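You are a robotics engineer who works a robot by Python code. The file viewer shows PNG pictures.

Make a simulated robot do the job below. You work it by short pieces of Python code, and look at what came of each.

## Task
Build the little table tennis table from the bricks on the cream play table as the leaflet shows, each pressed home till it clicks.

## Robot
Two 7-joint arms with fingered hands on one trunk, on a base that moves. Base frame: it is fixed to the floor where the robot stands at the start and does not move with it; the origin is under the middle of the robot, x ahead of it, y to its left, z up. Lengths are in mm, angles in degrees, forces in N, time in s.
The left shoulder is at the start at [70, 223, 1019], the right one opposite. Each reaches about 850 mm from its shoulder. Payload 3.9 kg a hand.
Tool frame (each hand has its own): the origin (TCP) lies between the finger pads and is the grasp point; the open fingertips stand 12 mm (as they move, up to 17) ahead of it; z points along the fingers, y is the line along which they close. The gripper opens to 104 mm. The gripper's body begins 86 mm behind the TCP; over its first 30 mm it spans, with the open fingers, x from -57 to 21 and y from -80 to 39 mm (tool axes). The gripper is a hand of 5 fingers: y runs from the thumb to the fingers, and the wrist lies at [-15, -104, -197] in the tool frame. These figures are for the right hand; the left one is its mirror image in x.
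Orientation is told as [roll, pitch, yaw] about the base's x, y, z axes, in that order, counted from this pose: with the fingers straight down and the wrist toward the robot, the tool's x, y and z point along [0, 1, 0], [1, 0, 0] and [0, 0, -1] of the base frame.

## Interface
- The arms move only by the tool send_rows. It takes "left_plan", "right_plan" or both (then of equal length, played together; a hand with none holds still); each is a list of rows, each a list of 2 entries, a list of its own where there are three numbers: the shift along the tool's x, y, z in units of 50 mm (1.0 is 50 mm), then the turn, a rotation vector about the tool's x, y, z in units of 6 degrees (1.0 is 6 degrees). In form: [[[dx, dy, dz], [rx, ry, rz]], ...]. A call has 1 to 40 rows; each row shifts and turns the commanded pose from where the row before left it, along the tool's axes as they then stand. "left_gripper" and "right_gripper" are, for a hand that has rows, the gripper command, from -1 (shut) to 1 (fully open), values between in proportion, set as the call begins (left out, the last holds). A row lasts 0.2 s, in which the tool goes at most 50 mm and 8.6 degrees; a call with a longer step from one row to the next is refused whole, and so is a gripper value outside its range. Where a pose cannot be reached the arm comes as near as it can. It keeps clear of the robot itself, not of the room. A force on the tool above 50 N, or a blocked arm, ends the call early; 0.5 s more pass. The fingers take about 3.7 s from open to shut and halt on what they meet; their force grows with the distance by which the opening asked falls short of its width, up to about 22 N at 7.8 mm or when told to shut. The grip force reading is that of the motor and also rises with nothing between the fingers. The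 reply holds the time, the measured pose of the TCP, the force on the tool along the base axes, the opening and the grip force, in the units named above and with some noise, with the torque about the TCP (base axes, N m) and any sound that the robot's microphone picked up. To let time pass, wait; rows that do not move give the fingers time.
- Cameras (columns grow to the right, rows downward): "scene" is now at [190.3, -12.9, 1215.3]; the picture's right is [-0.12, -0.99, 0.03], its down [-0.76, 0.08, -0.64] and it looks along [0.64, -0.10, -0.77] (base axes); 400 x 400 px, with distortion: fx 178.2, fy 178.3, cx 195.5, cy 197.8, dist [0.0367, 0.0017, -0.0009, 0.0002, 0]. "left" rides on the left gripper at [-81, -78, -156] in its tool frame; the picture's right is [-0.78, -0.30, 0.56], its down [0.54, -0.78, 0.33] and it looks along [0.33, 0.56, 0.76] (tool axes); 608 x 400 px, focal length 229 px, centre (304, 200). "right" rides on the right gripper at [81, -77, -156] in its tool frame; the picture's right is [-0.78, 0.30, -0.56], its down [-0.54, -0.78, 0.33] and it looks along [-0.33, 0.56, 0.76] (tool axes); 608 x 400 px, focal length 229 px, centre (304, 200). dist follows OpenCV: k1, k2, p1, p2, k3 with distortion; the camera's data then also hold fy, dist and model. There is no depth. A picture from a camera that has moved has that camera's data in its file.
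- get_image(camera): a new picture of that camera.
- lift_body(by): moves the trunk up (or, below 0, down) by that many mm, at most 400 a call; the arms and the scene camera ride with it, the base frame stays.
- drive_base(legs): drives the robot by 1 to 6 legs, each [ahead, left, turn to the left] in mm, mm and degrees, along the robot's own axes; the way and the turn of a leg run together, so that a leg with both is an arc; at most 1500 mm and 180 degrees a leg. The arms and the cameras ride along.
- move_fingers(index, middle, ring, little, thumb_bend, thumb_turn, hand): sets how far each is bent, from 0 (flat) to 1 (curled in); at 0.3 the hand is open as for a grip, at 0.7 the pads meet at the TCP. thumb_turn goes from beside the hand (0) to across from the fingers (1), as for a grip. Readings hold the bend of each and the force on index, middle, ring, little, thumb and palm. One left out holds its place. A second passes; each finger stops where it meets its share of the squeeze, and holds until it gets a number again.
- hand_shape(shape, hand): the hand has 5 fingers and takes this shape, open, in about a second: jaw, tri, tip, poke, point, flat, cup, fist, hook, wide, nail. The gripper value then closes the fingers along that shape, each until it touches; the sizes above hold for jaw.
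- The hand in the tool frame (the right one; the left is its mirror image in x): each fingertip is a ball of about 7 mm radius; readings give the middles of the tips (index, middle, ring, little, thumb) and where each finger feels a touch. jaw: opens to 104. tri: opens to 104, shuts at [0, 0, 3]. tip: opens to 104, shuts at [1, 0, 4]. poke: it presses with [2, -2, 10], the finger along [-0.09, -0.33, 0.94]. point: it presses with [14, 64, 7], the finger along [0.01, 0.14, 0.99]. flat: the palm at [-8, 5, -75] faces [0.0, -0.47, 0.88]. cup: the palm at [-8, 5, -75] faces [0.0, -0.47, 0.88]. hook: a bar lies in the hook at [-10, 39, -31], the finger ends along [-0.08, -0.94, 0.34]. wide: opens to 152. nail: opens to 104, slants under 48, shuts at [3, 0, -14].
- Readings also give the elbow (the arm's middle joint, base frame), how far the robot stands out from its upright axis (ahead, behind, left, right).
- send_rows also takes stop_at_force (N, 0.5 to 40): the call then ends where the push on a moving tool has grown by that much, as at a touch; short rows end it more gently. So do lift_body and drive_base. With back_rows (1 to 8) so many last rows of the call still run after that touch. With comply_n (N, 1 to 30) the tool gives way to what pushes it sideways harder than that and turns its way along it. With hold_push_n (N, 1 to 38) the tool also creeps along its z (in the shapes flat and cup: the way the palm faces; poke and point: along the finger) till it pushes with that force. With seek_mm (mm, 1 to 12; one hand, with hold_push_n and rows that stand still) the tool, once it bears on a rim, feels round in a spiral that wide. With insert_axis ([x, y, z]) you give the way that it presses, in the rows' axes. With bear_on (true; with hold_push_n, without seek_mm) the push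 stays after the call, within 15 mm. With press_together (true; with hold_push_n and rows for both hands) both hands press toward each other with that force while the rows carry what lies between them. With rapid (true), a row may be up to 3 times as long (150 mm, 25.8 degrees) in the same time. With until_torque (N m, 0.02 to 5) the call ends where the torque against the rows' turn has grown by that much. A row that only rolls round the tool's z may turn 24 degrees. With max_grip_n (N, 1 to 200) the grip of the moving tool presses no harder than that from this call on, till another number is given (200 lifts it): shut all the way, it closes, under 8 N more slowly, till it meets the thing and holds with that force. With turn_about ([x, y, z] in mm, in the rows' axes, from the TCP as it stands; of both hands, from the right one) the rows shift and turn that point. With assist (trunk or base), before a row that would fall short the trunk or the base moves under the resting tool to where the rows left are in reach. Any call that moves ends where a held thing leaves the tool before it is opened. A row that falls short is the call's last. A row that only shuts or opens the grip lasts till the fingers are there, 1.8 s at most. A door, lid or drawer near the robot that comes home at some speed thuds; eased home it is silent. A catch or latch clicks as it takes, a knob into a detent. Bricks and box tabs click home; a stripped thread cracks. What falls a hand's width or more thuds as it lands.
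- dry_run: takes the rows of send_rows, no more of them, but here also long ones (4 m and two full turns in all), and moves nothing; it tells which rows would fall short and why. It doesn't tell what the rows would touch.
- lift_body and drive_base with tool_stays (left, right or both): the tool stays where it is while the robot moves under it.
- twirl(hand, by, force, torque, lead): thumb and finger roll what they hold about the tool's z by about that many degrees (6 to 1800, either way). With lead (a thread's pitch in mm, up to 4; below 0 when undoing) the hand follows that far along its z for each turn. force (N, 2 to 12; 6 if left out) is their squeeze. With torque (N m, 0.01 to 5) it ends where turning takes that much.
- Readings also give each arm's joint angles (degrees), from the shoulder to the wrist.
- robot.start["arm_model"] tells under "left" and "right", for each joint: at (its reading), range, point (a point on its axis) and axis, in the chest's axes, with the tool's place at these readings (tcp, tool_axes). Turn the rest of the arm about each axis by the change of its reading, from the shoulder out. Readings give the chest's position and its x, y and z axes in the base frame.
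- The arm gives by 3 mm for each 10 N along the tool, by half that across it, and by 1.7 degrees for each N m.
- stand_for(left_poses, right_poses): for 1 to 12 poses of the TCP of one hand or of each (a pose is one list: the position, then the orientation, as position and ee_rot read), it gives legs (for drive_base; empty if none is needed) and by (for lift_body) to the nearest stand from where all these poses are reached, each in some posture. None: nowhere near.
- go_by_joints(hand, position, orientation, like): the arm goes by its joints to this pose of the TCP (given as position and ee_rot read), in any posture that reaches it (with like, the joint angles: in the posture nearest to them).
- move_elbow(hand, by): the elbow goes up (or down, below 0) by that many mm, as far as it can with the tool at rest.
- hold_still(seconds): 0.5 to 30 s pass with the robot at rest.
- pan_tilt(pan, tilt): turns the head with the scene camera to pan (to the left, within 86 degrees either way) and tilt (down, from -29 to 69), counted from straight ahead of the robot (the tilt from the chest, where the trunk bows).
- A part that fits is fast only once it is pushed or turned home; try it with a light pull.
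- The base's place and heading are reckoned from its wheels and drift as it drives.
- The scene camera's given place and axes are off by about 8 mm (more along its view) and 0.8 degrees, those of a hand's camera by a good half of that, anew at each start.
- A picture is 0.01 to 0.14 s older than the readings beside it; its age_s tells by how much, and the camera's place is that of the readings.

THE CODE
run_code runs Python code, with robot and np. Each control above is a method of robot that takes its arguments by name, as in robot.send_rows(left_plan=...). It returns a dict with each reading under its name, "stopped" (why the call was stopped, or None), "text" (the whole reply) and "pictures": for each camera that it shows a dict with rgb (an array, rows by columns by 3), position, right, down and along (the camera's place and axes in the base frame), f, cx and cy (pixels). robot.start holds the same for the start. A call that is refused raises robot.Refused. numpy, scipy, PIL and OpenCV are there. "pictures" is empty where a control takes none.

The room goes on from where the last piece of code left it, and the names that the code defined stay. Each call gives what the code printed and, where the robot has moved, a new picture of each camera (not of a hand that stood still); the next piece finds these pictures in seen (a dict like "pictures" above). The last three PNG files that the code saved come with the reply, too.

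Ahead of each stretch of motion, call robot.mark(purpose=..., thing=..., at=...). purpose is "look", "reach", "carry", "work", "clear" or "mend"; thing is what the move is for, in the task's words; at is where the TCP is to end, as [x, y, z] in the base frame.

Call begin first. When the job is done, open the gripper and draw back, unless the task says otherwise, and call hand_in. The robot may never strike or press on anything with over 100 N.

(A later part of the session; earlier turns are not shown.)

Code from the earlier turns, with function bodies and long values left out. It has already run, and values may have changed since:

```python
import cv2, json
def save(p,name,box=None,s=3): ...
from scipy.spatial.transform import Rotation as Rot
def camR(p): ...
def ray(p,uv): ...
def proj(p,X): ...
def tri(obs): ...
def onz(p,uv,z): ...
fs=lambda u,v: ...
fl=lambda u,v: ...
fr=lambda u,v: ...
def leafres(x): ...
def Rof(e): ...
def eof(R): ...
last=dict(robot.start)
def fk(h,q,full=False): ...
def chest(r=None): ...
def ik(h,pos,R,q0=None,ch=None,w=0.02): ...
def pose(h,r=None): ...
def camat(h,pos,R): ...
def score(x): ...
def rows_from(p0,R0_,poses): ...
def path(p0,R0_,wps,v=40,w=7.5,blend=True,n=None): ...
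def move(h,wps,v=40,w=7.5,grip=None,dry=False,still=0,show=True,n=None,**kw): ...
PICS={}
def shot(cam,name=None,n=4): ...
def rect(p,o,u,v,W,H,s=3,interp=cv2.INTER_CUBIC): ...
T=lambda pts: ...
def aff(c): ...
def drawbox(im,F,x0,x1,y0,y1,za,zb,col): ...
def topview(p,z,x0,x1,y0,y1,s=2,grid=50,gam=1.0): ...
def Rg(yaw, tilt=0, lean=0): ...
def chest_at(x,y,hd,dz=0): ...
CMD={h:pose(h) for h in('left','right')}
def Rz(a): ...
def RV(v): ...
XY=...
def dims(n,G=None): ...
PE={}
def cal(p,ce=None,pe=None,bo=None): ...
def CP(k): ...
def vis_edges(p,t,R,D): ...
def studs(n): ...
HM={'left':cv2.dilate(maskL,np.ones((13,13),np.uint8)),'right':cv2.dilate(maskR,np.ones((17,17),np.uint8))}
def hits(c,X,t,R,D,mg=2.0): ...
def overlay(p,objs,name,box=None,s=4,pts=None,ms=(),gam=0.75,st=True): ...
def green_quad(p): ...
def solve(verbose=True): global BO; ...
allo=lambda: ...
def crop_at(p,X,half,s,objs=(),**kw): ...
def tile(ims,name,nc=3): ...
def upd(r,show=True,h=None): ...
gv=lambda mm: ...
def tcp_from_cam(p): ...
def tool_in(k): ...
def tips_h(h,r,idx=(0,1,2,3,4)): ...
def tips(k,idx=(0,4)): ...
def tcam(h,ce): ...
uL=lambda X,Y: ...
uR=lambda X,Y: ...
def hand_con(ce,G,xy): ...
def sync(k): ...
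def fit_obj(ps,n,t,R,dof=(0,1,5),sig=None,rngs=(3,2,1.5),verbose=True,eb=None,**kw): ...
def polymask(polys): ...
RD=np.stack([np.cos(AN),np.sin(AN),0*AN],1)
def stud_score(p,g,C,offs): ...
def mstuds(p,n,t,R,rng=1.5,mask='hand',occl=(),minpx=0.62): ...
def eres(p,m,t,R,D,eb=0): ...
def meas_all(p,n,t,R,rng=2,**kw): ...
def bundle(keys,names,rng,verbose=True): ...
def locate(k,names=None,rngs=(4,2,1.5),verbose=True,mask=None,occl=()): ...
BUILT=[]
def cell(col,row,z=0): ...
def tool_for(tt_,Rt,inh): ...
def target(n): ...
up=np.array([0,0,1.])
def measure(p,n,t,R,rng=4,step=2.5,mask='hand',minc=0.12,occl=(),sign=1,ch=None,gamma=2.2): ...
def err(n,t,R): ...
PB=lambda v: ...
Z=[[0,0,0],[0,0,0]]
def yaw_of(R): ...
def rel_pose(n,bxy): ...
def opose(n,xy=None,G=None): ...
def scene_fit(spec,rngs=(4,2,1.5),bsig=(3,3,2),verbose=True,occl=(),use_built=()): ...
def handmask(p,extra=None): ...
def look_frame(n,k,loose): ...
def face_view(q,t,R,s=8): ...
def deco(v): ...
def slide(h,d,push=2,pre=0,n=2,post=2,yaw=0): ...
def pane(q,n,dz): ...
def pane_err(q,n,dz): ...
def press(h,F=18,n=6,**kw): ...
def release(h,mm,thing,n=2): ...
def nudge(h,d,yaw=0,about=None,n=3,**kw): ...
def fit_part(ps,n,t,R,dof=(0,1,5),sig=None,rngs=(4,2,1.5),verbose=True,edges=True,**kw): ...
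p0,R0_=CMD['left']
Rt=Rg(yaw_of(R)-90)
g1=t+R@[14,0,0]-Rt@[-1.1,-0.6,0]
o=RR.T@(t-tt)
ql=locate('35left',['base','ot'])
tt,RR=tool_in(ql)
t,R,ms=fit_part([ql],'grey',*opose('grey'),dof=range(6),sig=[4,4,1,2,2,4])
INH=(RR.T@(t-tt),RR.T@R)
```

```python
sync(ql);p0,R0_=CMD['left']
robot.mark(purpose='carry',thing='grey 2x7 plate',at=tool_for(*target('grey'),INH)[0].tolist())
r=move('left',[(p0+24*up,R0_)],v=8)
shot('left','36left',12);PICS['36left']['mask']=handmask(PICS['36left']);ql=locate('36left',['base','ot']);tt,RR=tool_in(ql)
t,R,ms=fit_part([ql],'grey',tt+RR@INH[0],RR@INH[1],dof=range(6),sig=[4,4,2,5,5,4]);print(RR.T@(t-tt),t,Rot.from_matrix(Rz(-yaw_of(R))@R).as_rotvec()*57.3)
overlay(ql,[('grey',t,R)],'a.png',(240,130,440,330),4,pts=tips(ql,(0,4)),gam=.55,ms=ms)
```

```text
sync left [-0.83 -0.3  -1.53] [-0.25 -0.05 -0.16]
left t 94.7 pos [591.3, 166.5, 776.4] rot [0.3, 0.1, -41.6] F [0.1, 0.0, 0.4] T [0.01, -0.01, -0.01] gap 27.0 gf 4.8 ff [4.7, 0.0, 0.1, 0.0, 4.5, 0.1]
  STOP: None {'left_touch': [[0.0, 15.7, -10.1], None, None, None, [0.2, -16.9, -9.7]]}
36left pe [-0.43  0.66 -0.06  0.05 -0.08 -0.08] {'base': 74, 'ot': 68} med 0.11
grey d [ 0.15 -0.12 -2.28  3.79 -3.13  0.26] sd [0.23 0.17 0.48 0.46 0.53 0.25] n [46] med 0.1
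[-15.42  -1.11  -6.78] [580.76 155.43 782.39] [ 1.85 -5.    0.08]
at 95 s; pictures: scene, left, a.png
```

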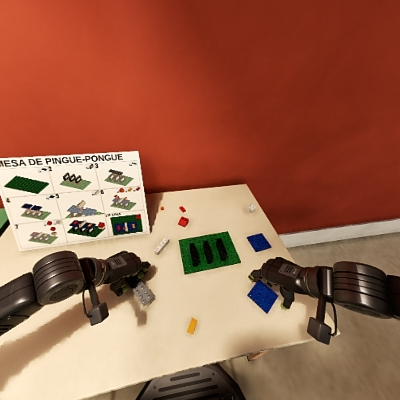

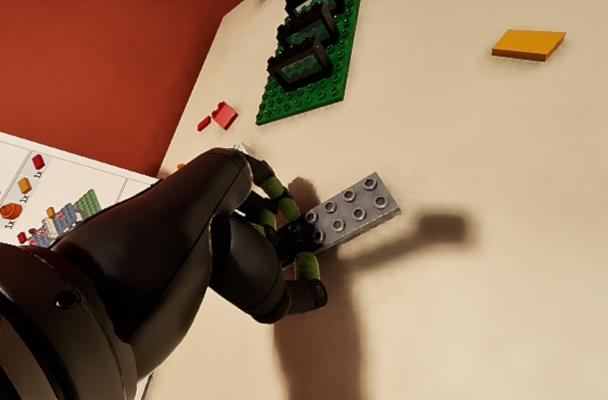

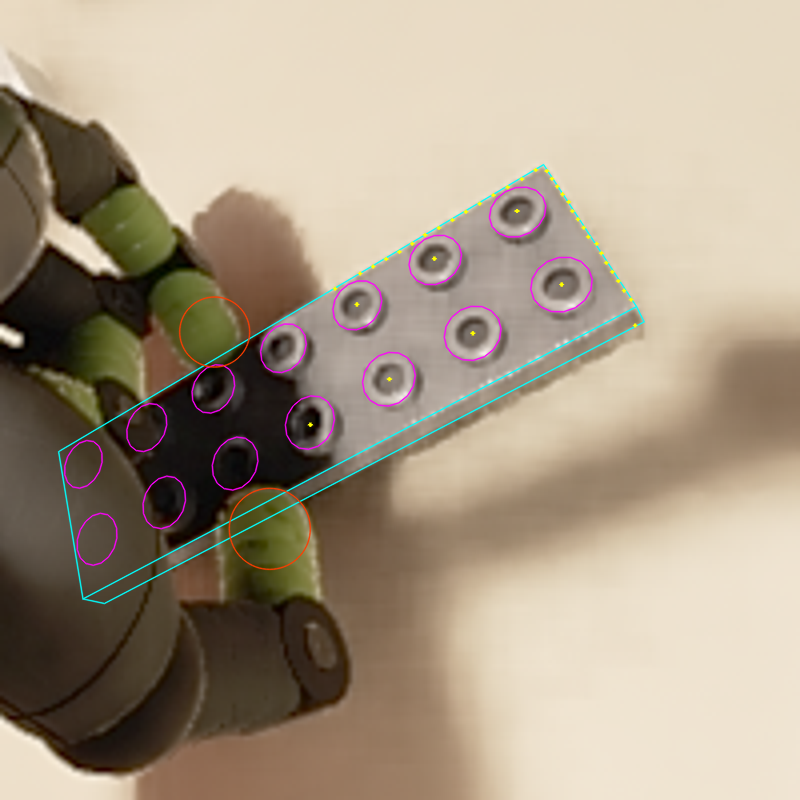

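```python
INHt=(RR.T@(t-tt),RR.T@R);INH=(np.array([-15.4,-1.1,-7.9]),Rg(-90).T@Rz(yaw_of(R)-90-eof(RR)[2]))
sync(ql);p0,R0_=CMD['left'];pt,Rt=tool_for(*target('grey'),INH);print(pt,eof(Rt))
wp=[(np.r_[p0[:2],pt[2]+30],R0_@RV([0,0,-10])),(pt+32*up,Rt),(pt+17*up,Rt)]
r=move('left',wp+[(pt-4*up,Rt)],v=25,w=6,dry=True);assert 'every row' in r['text']
r=move('left',wp,v=25,w=6,max_grip_n=9);print(last['left_joint angles'])
def look_part(h,n,k,loose,inh,other=None,oloose=(),sig=(3,3,2,5,5,4),box=None,s=5,edges=True,rngs=(4,2,1.5),both=False):
    shot(h,k+h,16);p=PICS[k+h];p['mask']=handmask(p,[(n,*inh)]);spec={k+h:['base']+list(loose)}
    if other:
        shot(other,k+other,16);po=PICS[k+other];po['mask']=handmask(po)
        if k+other not in PE:PE[k+other]=np.zeros(6)
        spec[k+other]=['base']+list(oloose)
    tt,RR=tool_in(cal(p));oc=[(tt+RR@inh[0],RR@inh[1],dims(n)+[4,4,0])]
    qs=scene_fit(spec,rngs=(6,3,2,1.5),occl=oc);q=qs[0];tt,RR=tool_in(q);q['mask']=handmask(p)
    t,R,ms=fit_part(qs if both else [q],n,tt+RR@inh[0],RR@inh[1],dof=range(6),sig=sig,edges=edges,rngs=rngs);err(n,t,R);print('in hand',RR.T@(t-tt),'tcp',tt)
    ims=[overlay(q,[(n,t,R)],None,box or((240,130,440,330) if h=='left' else(190,140,390,340)),s,gam=.5,ms=ms[:1],pts=tips(q))]
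    if other:ims.append(crop_at(qs[1],t,50,9,objs=[(n,t,R)],gam=.5))
    tile(ims,'a.png');return q,t,R,(RR.T@(t-tt),RR.T@R)
q,t,R,INHt=look_part('left','grey','37',['b1','rt'],INHt,'right',['b2','ot'])
```

```text
sync left [-0.61 -1.18 -0.2 ] [0.09 0.14 0.01]
[693.67 -34.66 796.98] [ 0.   0.  14.8]
every row is in reach
left fingertips at the last pose, as now bent (base frame): [[716.0, -29.0, 808.0], [690.0, -24.0, 851.0], [683.0, -10.0, 858.0], [680.0, 2.0, 863.0], [675.0, -40.0, 809.0]]
left t 98.6 pos [693.4, -32.9, 814.1] rot [0.2, -0.2, 14.8] F [0.4, 0.1, -0.1] T [0.02, 0.0, 0.01] gap 25.3 gf 8.7 ff [8.4, 0.0, 0.0, 0.0, 8.4, 0.0]
  STOP: None {'left_touch': [[-0.9, 14.6, -9.1], None, None, None, [-0.5, -17.4, -8.9]]}
[53.9, -1.5, -68.4, 97.7, 9.8, -106.2, 74.2]
base [714.1  -52.32  14.73] moved [0.06 1.23 0.18] {'37left': [-0.14, 0.89, 0.01, -0.06, -0.09, 0.26], '37right': [-0.7, -1.88, -1.0, 0.01, -0.22, 0.06]} {'37left:base': 145, '37left:b1': 97, '37left:rt': 12, '37right:base': 44, '37right:b2': 113, '37right:ot': 45} med 0.14
grey d [ 1.8   0.4  -0.54 11.32 -2.58  0.18] sd [0.46 0.28 1.   0.8  1.6  0.42] n [20] med 0.16
grey off (plate axes) [ 3.15  1.22 14.86] rot [ -3.81 -14.96   0.5 ]
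in hand [-14.93   1.03  -6.33] tcp [694.53 -32.51 813.38]
at 99 s; pictures: scene, left, a.png
```

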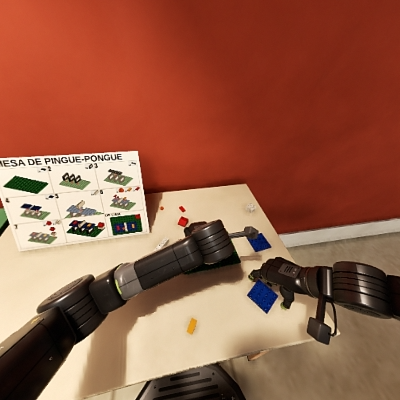

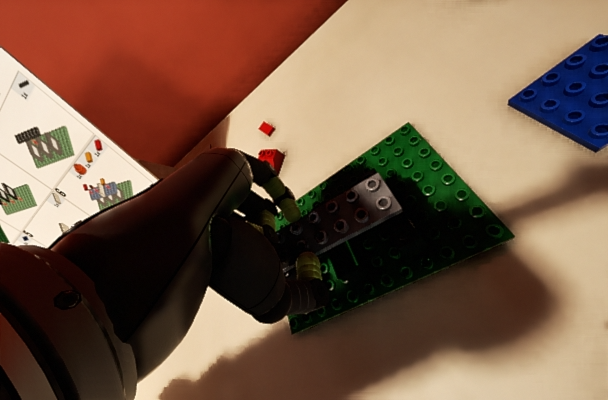

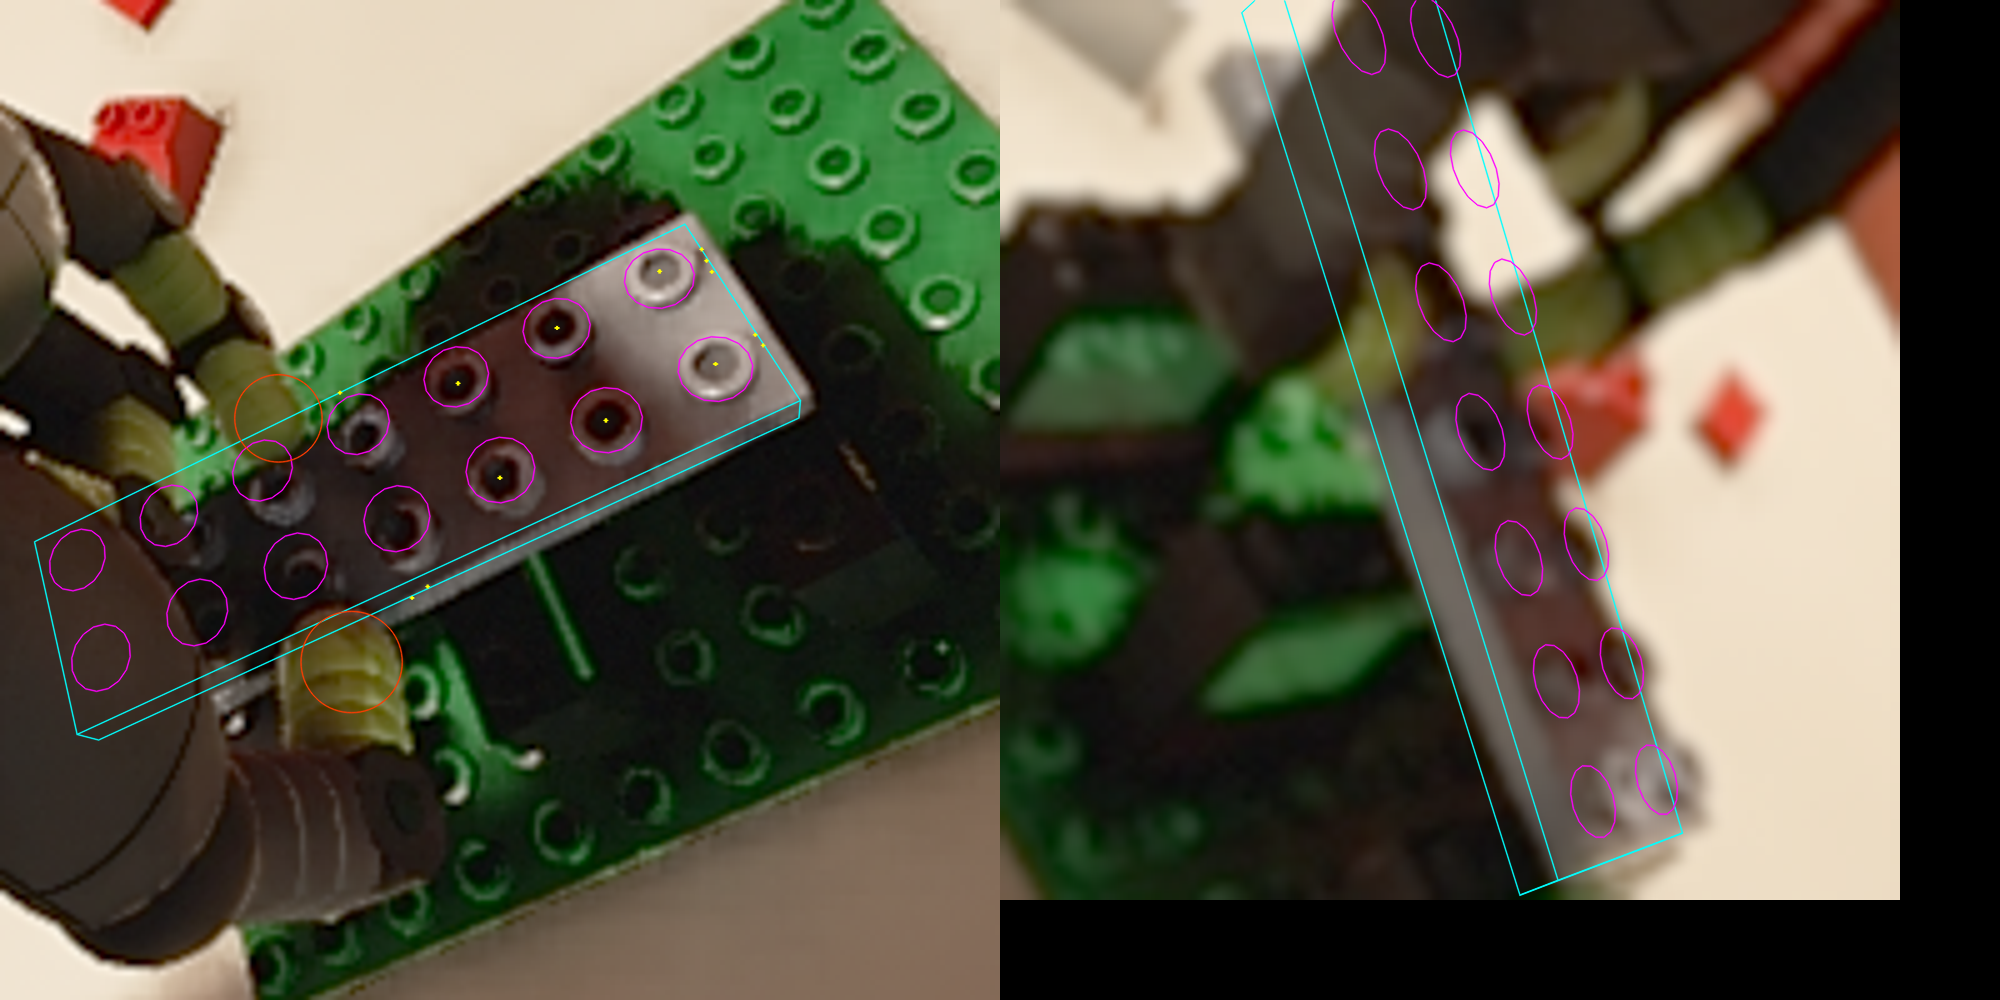

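```python
def relook(h,n,k,inh,other=None,oloose=(),loose=(),sig=(3,3,2,5,3,4),box=None,s=4.5,rngs=(3,2,1.5),both=True,edges=True,st=True):
    p=PICS[k+h];p['mask']=handmask(p,[(n,*inh)]);bl=[b for b in('grey','b1','b2','w2') if b in BUILT and not(b=='grey' and 'b1' in BUILT)]
    spec={k+h:['base']+list(loose)+bl}
    tt,RR=tool_in(cal(p));oc=[(tt+RR@inh[0],RR@inh[1],dims(n)+[4,4,0]),(tt+RR@[0,-10,0],RR@np.diag([1,-1,-1]),np.array([30,110,150.]))]
    if other:
        po=PICS[k+other];po['mask']=handmask(po);spec[k+other]=['base']+list(oloose)
    qs=scene_fit(spec,rngs=(6,3,2,1.5),occl=oc);q=qs[0];tt,RR=tool_in(q);q['mask']=handmask(p)
    t,R=tt+RR@inh[0],RR@inh[1];err(n,t,R);t0_,R0_=t,R
    if st:t,R,ms=fit_part([q],n,t,R,dof=range(6),sig=sig,edges=False,rngs=rngs);err(n,t,R)
    if edges:t,R,ms=fit_part(qs if both and other else [q],n,t,R,dof=range(6),sig=sig,rngs=(2,1.5) if st else rngs,sign=0,occl=oc[1:] if n=='grey' else ());err(n,t,R)
    print('in hand',RR.T@(t-tt),'tcp',tt)
    ims=[overlay(q,[(n,t,R)],None,box or((240,130,440,330) if h=='left' else(190,140,390,340)),s,gam=.5,ms=ms[:1])]
    if other:ims.append(crop_at(qs[1],t,56,8,objs=[(n,t,R)],gam=.5,ms=ms[1:]))
    tile(ims,'a.png');return q,t,R,(RR.T@(t-tt),RR.T@R)
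def look_part(h,n,k,inh,other=None,**kw):
    shot(h,k+h,20)
    if other:shot(other,k+other,16)
    return relook(h,n,k,inh,other,**kw)
q36=CP('36left');tt,RR=tool_in(q36);t,R,ms=fit_part([q36],'grey',tt+RR@INH[0],RR@INH[1],dof=range(6),sig=[4,4,2,5,5,4]);INHt=(RR.T@(t-tt),RR.T@R)
q,t,R,INHt=relook('left','grey','37',INHt,'right',['b2','ot'])
```

```text
grey d [-0.08 -0.3  -1.22  4.68 -1.87  0.05] sd [0.23 0.17 0.48 0.46 0.53 0.26] n [46] med 0.09
base [713.43 -53.22  14.61] moved [-0.67 -0.9  -0.12] {'37left': [-0.71, 0.07, 0.71, 0.01, 0.04, 0.08], '37right': [-0.02, -1.64, -0.66, -0.06, -0.01, 0.07]} {'37left:base': 120, '37right:base': 44, '37right:b2': 113, '37right:ot': 45} med 0.1
grey off (plate axes) [ 1.07  0.76 15.85] rot [ 1.63 -4.73 -0.12]
grey d [ 0.2  -0.81 -1.6   1.88 -2.44 -0.41] sd [0.39 0.25 0.69 1.27 1.17 0.54] n [14] med 0.06
grey off (plate axes) [ 1.21 -0.   14.27] rot [-1.22 -5.94 -0.4 ]
grey d [ 0.21  0.16 -1.44 -0.19  0.6   0.35] sd [0.14 0.06 0.28 0.43 0.36 0.21] n [55, 23] med 0.11
grey off (plate axes) [ 1.42  0.09 12.82] rot [-0.57 -5.92 -0.08]
in hand [-16.08  -0.7   -3.66] tcp [693.89 -33.33 814.05]
at 99 s; pictures: a.png
```

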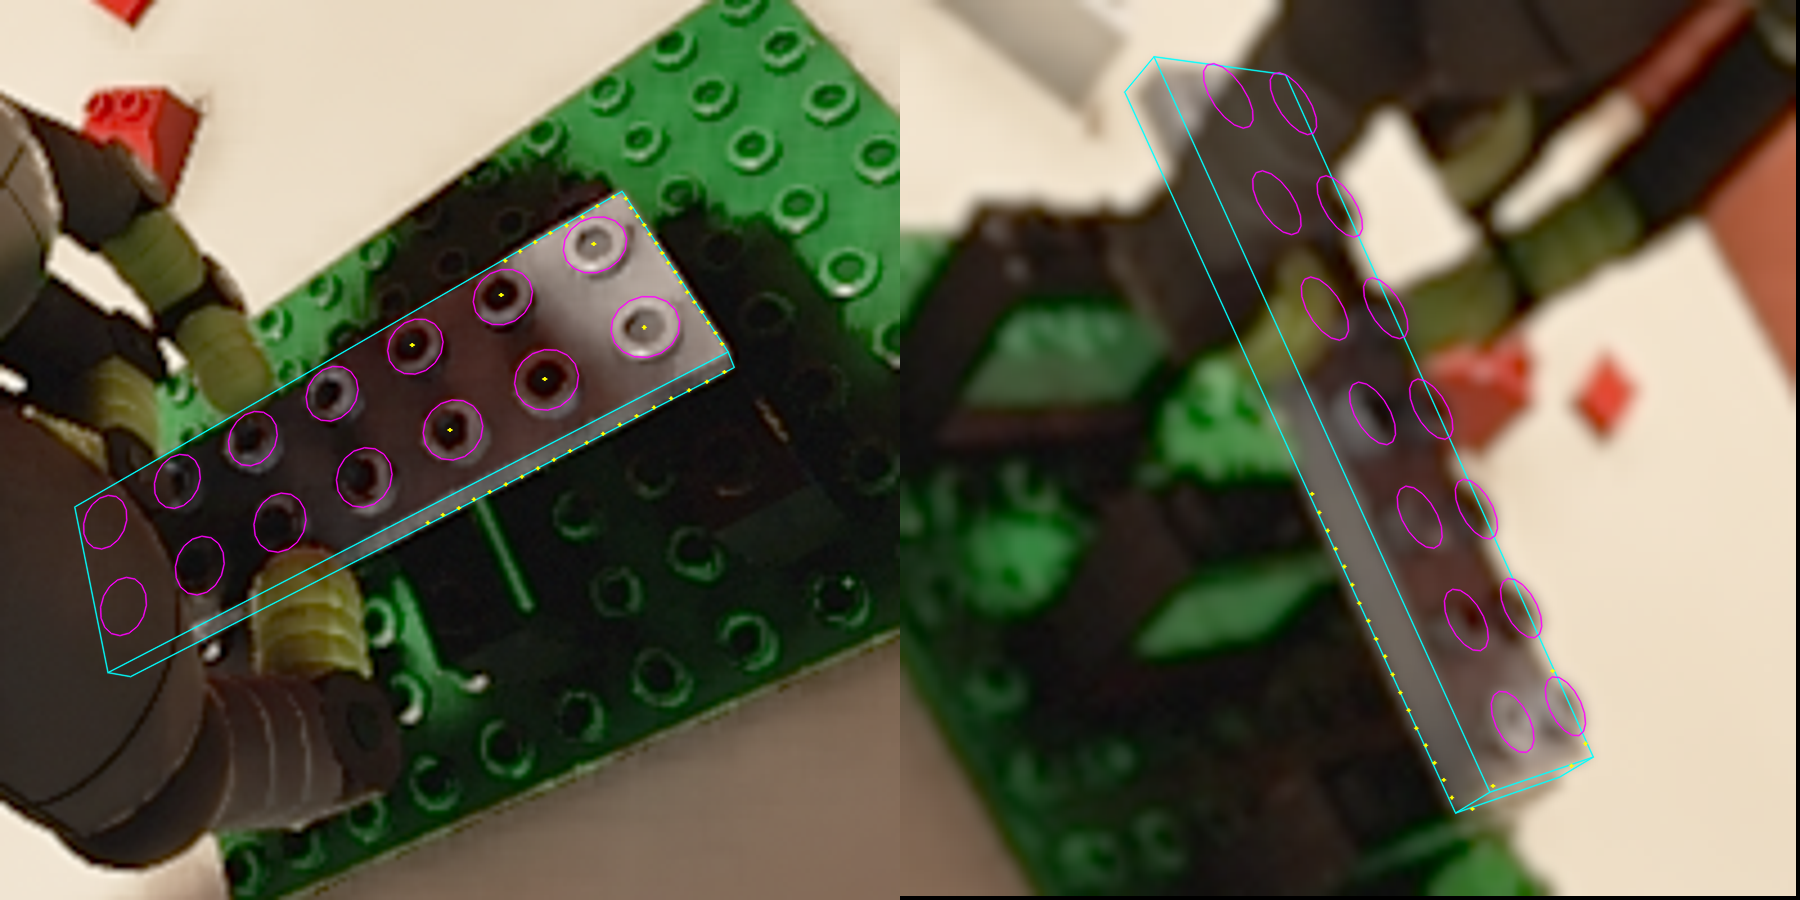

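```python
import inspect
SHT=3.6/16
def mstuds(p,n,t,R,rng=1.5,mask='hand',occl=(),minpx=0.62):
    g=np.log(p['rgb'].sum(2)+25);H,W=g.shape;out=[]
    if 'mask' in p:mask=p['mask']
    if isinstance(mask,str):mask=HM.get(p['cam'])
    k=np.arange(-rng,rng+.01,.25);offs=np.array([[a,b,0] for a in k for b in k])
    for s in studs(n):
        l=s+[0,0,3.5];C=t+R@l
        if (C-p['position'])@p['along']<30:continue
        uv=proj(p,C+RD*5.5)
        if uv.min()<2 or uv[:,0].max()>W-3 or uv[:,1].max()>H-3:continue
        if np.linalg.norm(uv-uv.mean(0),axis=1).min()<5.5*minpx:continue
        if mask is not None and mask[uv[:,1].astype(int),uv[:,0].astype(int)].any():continue
        if any(hits(p['position'],C,*o,mg=5.5) for o in occl):continue
        sc=stud_score(p,g,C,offs);i=sc.argmax()
        if np.abs(offs[i]).max()>rng-.1:continue
        w=np.clip(sc-(sc[i]-.25*(sc[i]-np.median(sc))),0,None)*(np.linalg.norm(offs-offs[i],axis=1)<.8);o=(offs*w[:,None]).sum(0)/w.sum()
        u=proj(p,C+o)[0];ln=l/dims(n)
        out+= [np.r_[ln,u,1.0001,0],np.r_[ln,u,0,1.0001]]
    return np.array(out).reshape(-1,7)
def slide(h,d,push=2,pre=0,n=2,post=2,yaw=0,dz=0,about=None,**kw):
    p0,R=CMD[h];dv=PB([d[0],d[1],dz])
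    if about is not None:dv=dv+(Rz(yaw)-np.eye(3))@(p0-about)
    v=R.T@dv/50/n;w=R.T@np.array([0,0,yaw])/6/n
    r=upd(robot.send_rows(**{h+'_plan':[Z]*pre+[[v.tolist(),w.tolist()]]*n+[Z]*post},hold_push_n=push,**kw),h=h);CMD[h]=pose(h);return r
sync(q);slide('left',(-1.3,0.2),dz=-5,n=3,post=5)
INH=(np.array([-16.2,-0.7,-5.5]),INH[1])
q,t,R,INHt=look_part('left','grey','38',INH,'right',oloose=['b2','ot'])
```

```text
sync left [0.22 1.32 0.07] [ 0.03 -0.1  -0.12]
left t 100.3 pos [694.4, -32.2, 803.3] rot [0.1, -0.2, 14.8] F [2.3, 0.2, 2.7] T [-0.01, 0.03, 0.0] gap 25.4 gf 8.8 ff [9.8, 0.0, 0.0, 0.0, 9.2, 0.0]
  STOP: None {'left_mean force': [0.13, 0.0, 0.69], 'left_touch': [[-0.4, 14.7, -8.7], None, None, None, [-0.9, -17.2, -8.9]], 'right_mean force': [0.17, 0.18, 0.03]}
base [713.52 -52.9   14.7 ] moved [0.09 0.32 0.09] {'38left': [-1.3, -1.08, 0.78, -0.04, 0.04, 0.02], '38right': [-0.13, -1.62, -0.65, -0.06, -0.05, 0.07]} {'38left:base': 131, '38right:base': 43, '38right:b2': 115, '38right:ot': 46} med 0.1
grey off (plate axes) [ 0.64 -0.3   4.51] rot [-0.16  0.09 -0.19]
grey d [-0.29 -0.23  1.55  1.29 -1.44  0.65] sd [0.39 0.31 0.61 1.17 1.12 0.55] n [14] med 0.09
grey off (plate axes) [ 0.4  -0.39  6.06] rot [-1.88 -0.79  0.46]
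grey d [ 0.16 -0.01 -0.97 -1.07  0.44 -0.14] sd [0.14 0.06 0.29 0.41 0.34 0.2 ] n [57, 22] med 0.12
grey off (plate axes) [ 0.52 -0.49  5.09] rot [-1.18  0.13  0.33]
in hand [-16.39  -0.82  -6.08] tcp [693.28 -33.51 803.86]
at 100 s; pictures: scene, left, a.png
```

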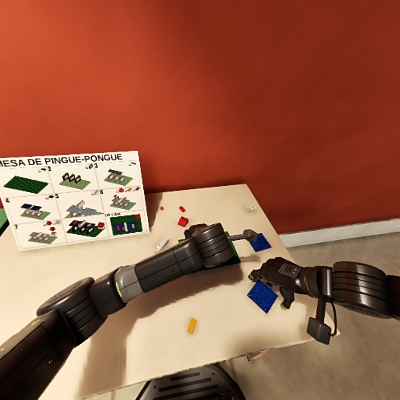

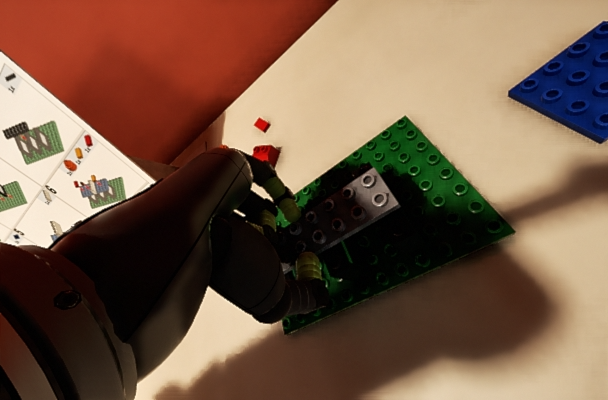

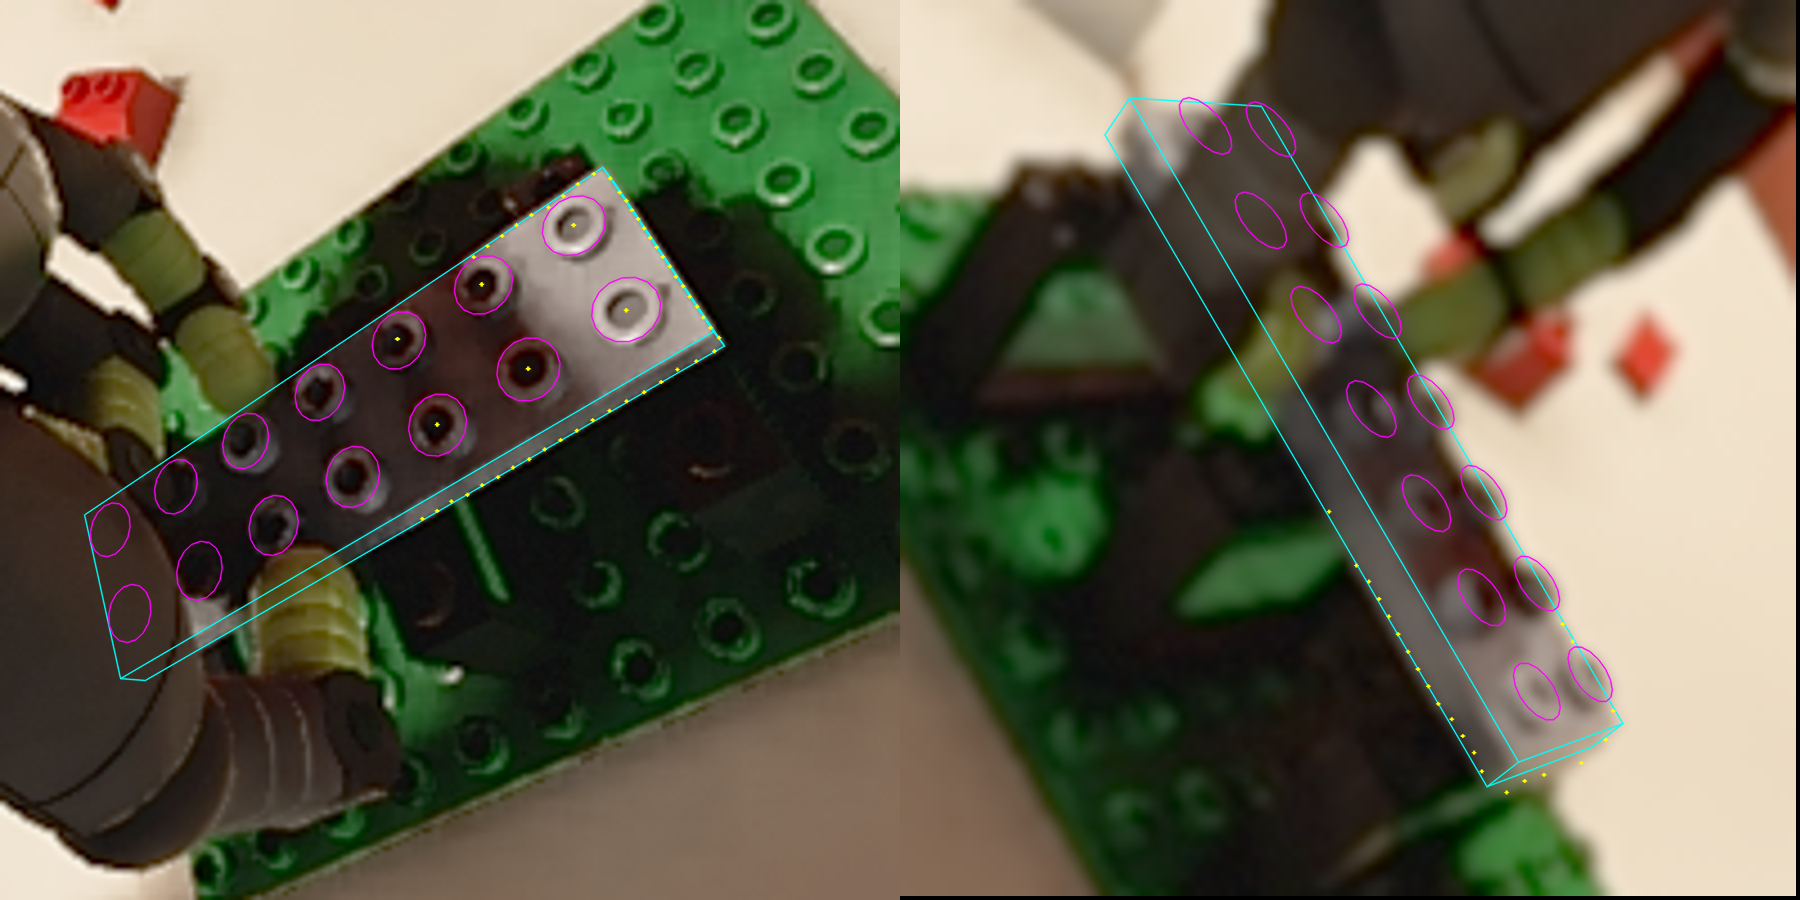

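```python
shot('left','38b',48);PE['38b']=PE['38left'];qb=CP('38b');qb['mask']=handmask(PICS['38b'])
tg,Rg_=target('grey')
t,R,ms=fit_part([qb],'grey',tg+3.4*up+PB([1.2,0,0]),Rg_,sign=0,rngs=(2,1.5));err('grey',t,R)
def plateview(q,z,c0,c1,r0,r1,s=10,gam=.45,gain=1,marks=()):
    o=cell(c0-.5,r1+.5,z);B=Rz(XY['base'][2]);im=rect(q,o,-B[:,1],-B[:,0],(c1-c0+1)*16,(r1-r0+1)*16,s);im=(255*np.clip(im*gain/255,0,1)**gam).astype(np.uint8).copy()
    for c,r_ in marks:
        for rad in(4.8,):cv2.circle(im,(int((c-c0+.5)*16*s*16-8),int((r1+.5-r_)*16*s*16-8)),int(rad*s*16),(255,0,255),1,cv2.LINE_AA,4)
    return im
a=plateview(qb,38.4+3.5,4,9,0,5,9,gam=.6,gain=6,marks=[(c,r_) for c in(5,8) for r_ in(1,4)])
b=plateview(qb,38.4+3.4+6.4+3.5,4,9,0,5,9,gam=.5,gain=1.3,marks=[(c,r_) for c in range(4,9) for r_ in(2,3)])
tile([a,b],'a.png')
```

```text
grey d [ 0.   -0.41  0.46] sd [0.09 0.05 0.15] n [59] med 0.15
grey off (plate axes) [ 1.09 -0.4   3.4 ] rot [0.   0.   0.46]
at 100 s; pictures: a.png
```

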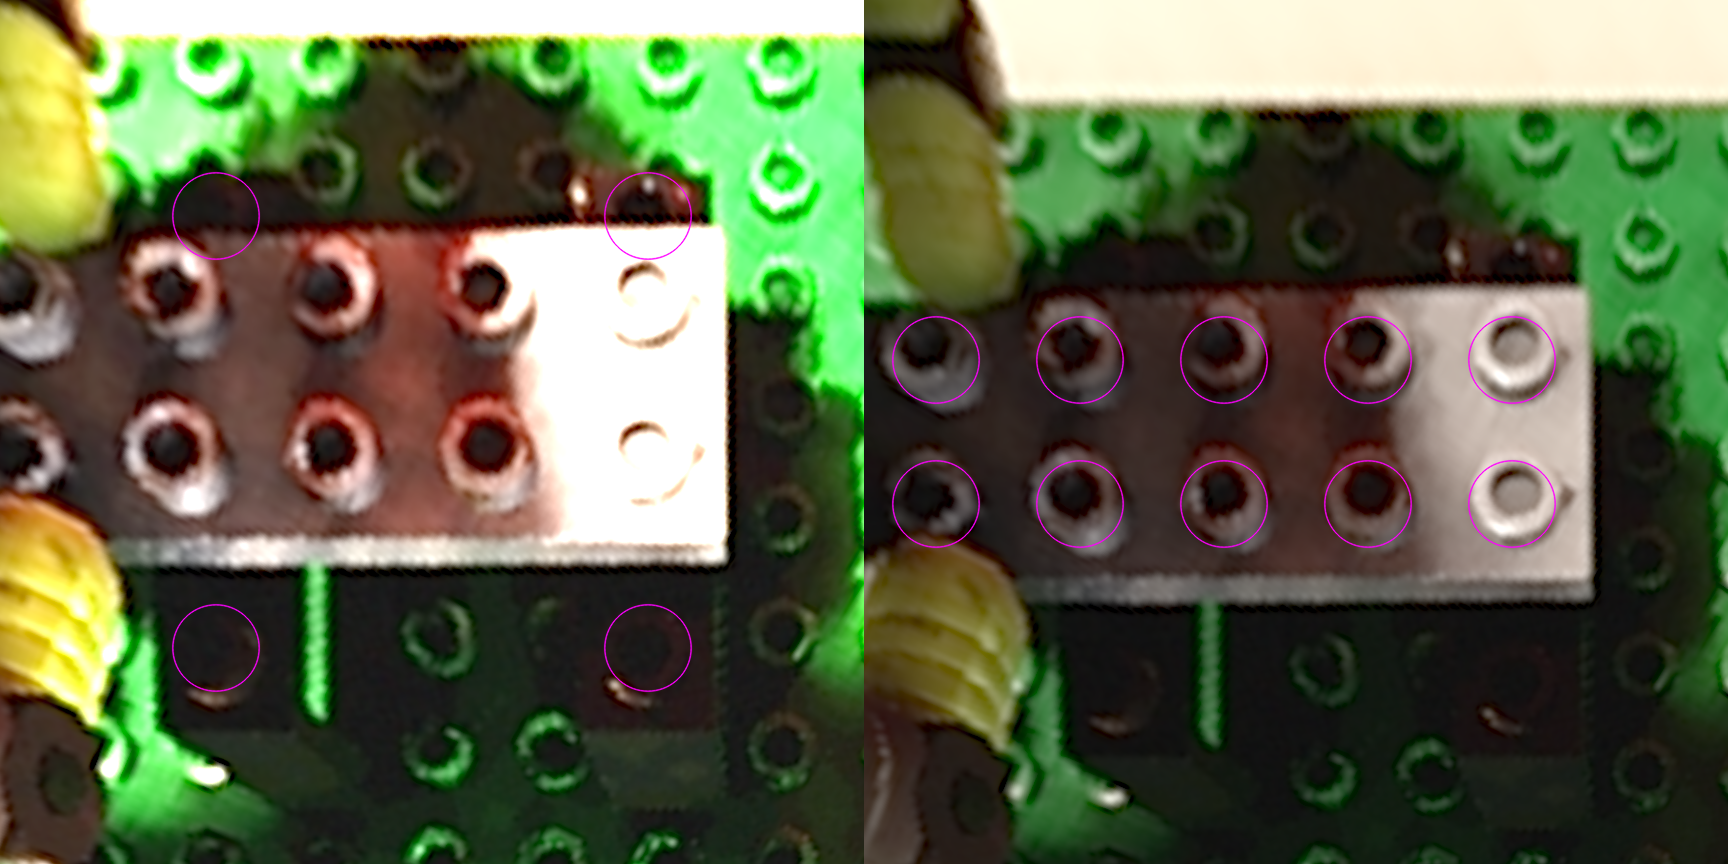

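```python
slide('left',(-1.5,0.3),yaw=-0.4,about=t,n=2,post=1)
q,t,R,INHt=look_part('left','grey','39',INHt,'right',oloose=['b2','ot'])
def flat(q,n,t,R,dz=3.3,**kw):
    tg,_=target(n);v=t+[0,0,dims(n)[2]]-q['position'];t1=t+v*(tg[2]+dz-t[2])/v[2]
    t1,R1,ms=fit_part([q],n,t1,Rz(yaw_of(R)),sign=0,rngs=(2,1.5),**kw);err(n,t1,R1);return t1,R1
flat(q,'grey',t,R);
```

```text
left t 101.2 pos [693.6, -33.0, 803.7] rot [0.2, -0.2, 14.8] F [0.9, -0.1, 1.7] T [-0.04, 0.04, -0.03] gap 25.3 gf 8.8 ff [9.6, 0.1, 0.2, 0.1, 8.8, 0.0]
  STOP: None {'left_touch': [[-0.2, 15.6, -9.0], None, None, None, [-1.3, -16.9, -10.0]]}
base [713.45 -53.33  14.78] moved [-0.07 -0.43  0.08] {'39left': [-1.0, -1.62, -0.07, -0.07, 0.05, 0.02], '39right': [-0.16, -1.74, -0.74, -0.05, -0.06, 0.08]} {'39left:base': 141, '39right:base': 43, '39right:b2': 115, '39right:ot': 46} med 0.11
grey off (plate axes) [-0.41  0.56  4.29] rot [-1.15  0.15  0.17]
grey d [-0.15  0.03  1.1   1.1  -0.83 -0.22] sd [0.38 0.31 0.59 1.18 1.14 0.56] n [14] med 0.07
grey off (plate axes) [-0.48  0.67  5.4 ] rot [-2.24 -0.7  -0.06]
grey d [ 0.07 -0.05 -0.86 -0.8   0.93  0.03] sd [0.13 0.06 0.26 0.37 0.33 0.2 ] n [57, 23] med 0.09
grey off (plate axes) [-0.49  0.58  4.54] rot [-1.14 -0.17 -0.02]
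in hand [-16.38  -0.9   -6.33] tcp [692.06 -33.18 803.06]
grey d [-0.17 -0.56  0.09] sd [0.07 0.05 0.13] n [60] med 0.12
grey off (plate axes) [-0.12  0.62  3.3 ] rot [0.   0.   0.07]
at 101 s; pictures: scene, a.png
```

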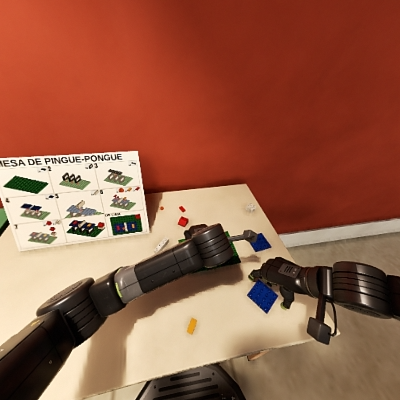

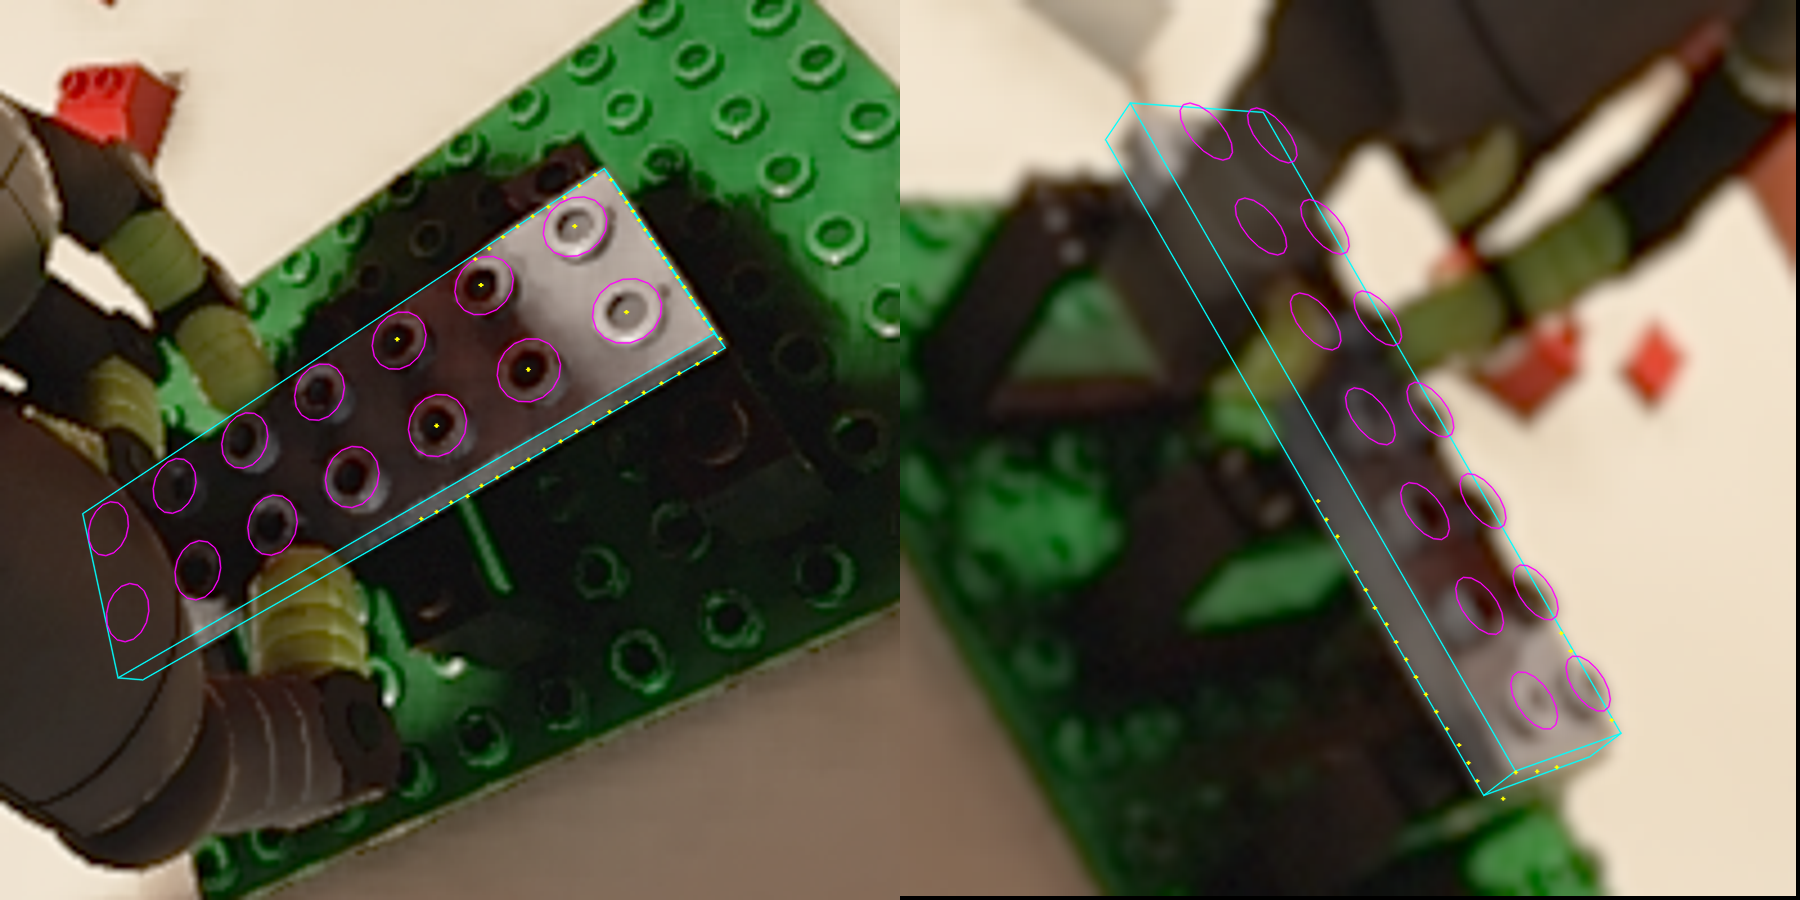

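```python
robot.mark(purpose='work',thing='grey 2x7 plate',at=(CMD['left'][0]-3*up).tolist())
r=press('left',15,6,max_grip_n=20)
q,t,R,INHt=look_part('left','grey','40',INHt,'right',oloose=['b2','ot'])
```

```text
left t 102.6 pos [692.0, -32.5, 799.2] rot [-0.3, -0.2, 14.7] F [0.0, 1.6, 13.0] T [-0.02, 0.01, -0.05] gap 26.3 gf 19.9 ff [22.1, 0.1, 0.0, 0.0, 22.4, 0.0]
  STOP: None {'left_mean force': [0.2, 0.54, 10.33], 'left_touch': [[1.8, 14.5, -9.1], None, None, None, [1.4, -16.3, -8.0]], 'right_mean force': [0.3, -0.4, 0.2]}
base [713.01 -53.38  14.93] moved [-0.44 -0.04  0.14] {'40left': [-0.83, -0.58, 0.75, -0.01, -0.02, 0.02], '40right': [-0.63, -2.15, 0.29, -0.01, 0.01, -0.0]} {'40left:base': 129, '40right:base': 43, '40right:b2': 112, '40right:ot': 44} med 0.11
grey off (plate axes) [-0.55 -0.03  1.26] rot [-1.17  0.14 -0.23]
grey d [ 0.1   1.06  1.61 -1.09  0.23  0.04] sd [0.37 0.33 0.58 1.1  1.04 0.54] n [14] med 0.06
grey off (plate axes) [-0.21  0.91  2.87] rot [-0.67  1.14 -0.18]
grey d [-0.2  -0.04 -0.31 -0.33 -0.33  0.18] sd [0.15 0.06 0.33 0.43 0.34 0.21] n [55, 18] med 0.1
grey off (plate axes) [-0.4   0.9   2.56] rot [-0.91  1.54 -0.  ]
in hand [-15.45  -0.75  -7.63] tcp [691.74 -33.9  799.7 ]
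at 103 s; pictures: scene, left, a.png
```

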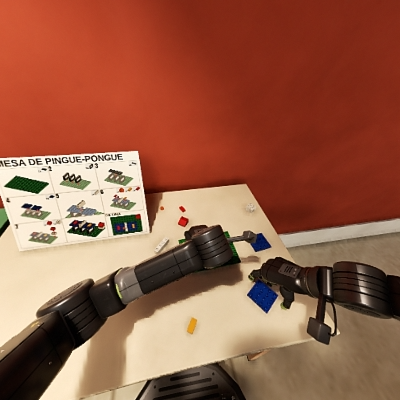

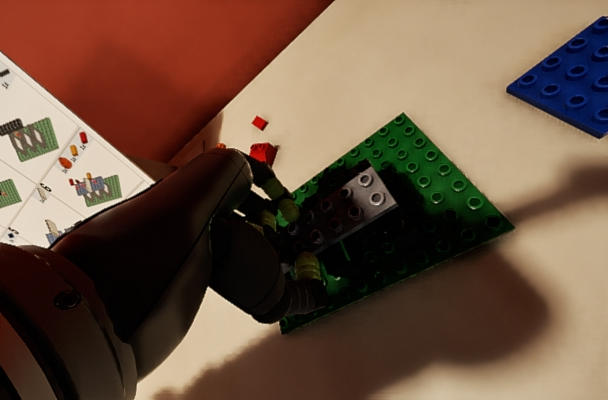

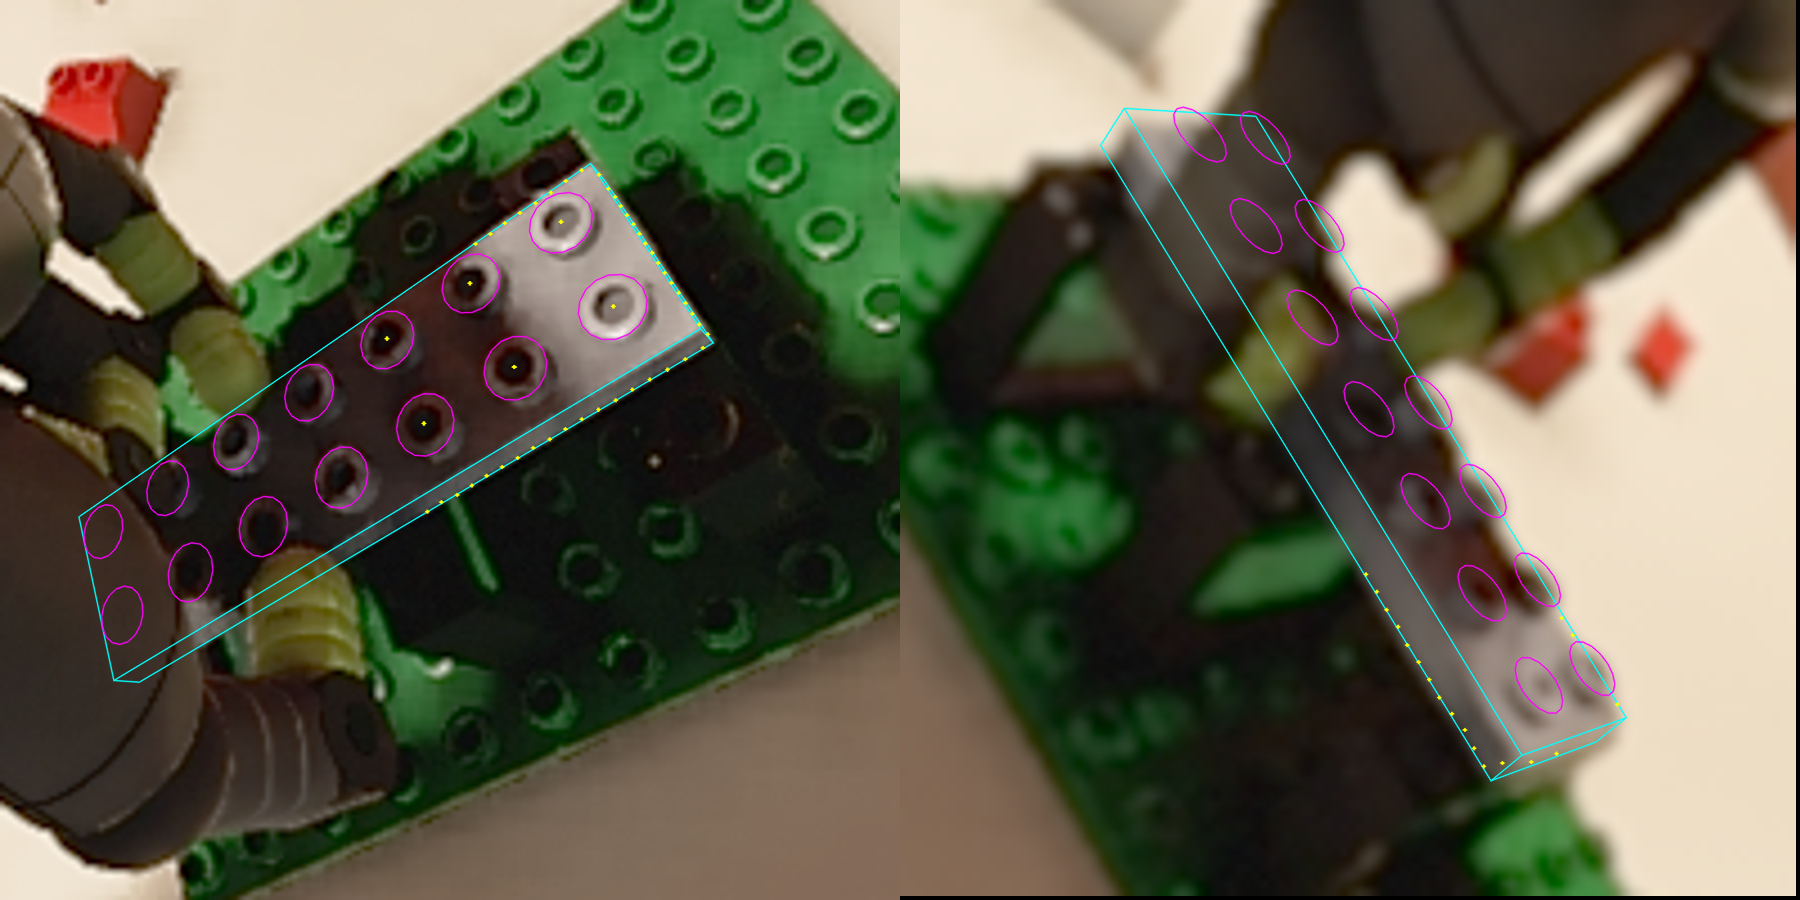

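```python
r=press('left',24,5,max_grip_n=200)
q,t,R,INHt=look_part('left','grey','41',INHt,'right',oloose=['b2','ot'])
```

```text
left t 103.9 pos [691.5, -34.2, 790.1] rot [-0.5, -0.3, 14.7] F [-0.8, 1.5, 17.7] T [-0.06, -0.03, -0.01] gap 26.9 gf 22.3 ff [25.0, 0.0, 0.1, 0.0, 26.4, 0.0]
  STOP: None {'left_mean force': [-0.36, 1.66, 15.58], 'left_touch': [[-3.3, 15.3, -16.6], None, None, None, [-1.4, -16.2, -16.3]], 'right_mean force': [0.16, 0.11, -0.03]}
base [712.7  -53.59  15.13] moved [-0.32 -0.22  0.21] {'41left': [-1.24, -0.76, -0.6, 0.04, 0.06, -0.01], '41right': [-0.77, -2.07, 0.37, -0.03, -0.01, -0.0]} {'41left:base': 128, '41right:base': 44, '41right:b2': 113, '41right:ot': 44} med 0.1
grey off (plate axes) [ 0.95  0.45 -7.63] rot [-1.1   1.72 -0.26]
grey d [-0.    0.19  2.86  2.06 -1.84 -0.93] sd [0.93 1.07 1.47 2.81 1.98 0.86] n [6] med 0.14
grey off (plate axes) [ 1.12  0.72 -4.77] rot [-3.39  0.21 -1.24]
grey d [-0.17 -0.15  1.65  0.95 -5.57  0.76] sd [0.57 0.22 1.27 1.39 0.97 0.37] n [28, 3] med 0.12
grey off (plate axes) [ 1.23  0.59 -3.09] rot [-9.02  0.67 -0.47]
in hand [-15.36  -0.44 -12.17] tcp [692.87 -34.28 789.47]
at 104 s; pictures: scene, left, a.png
```

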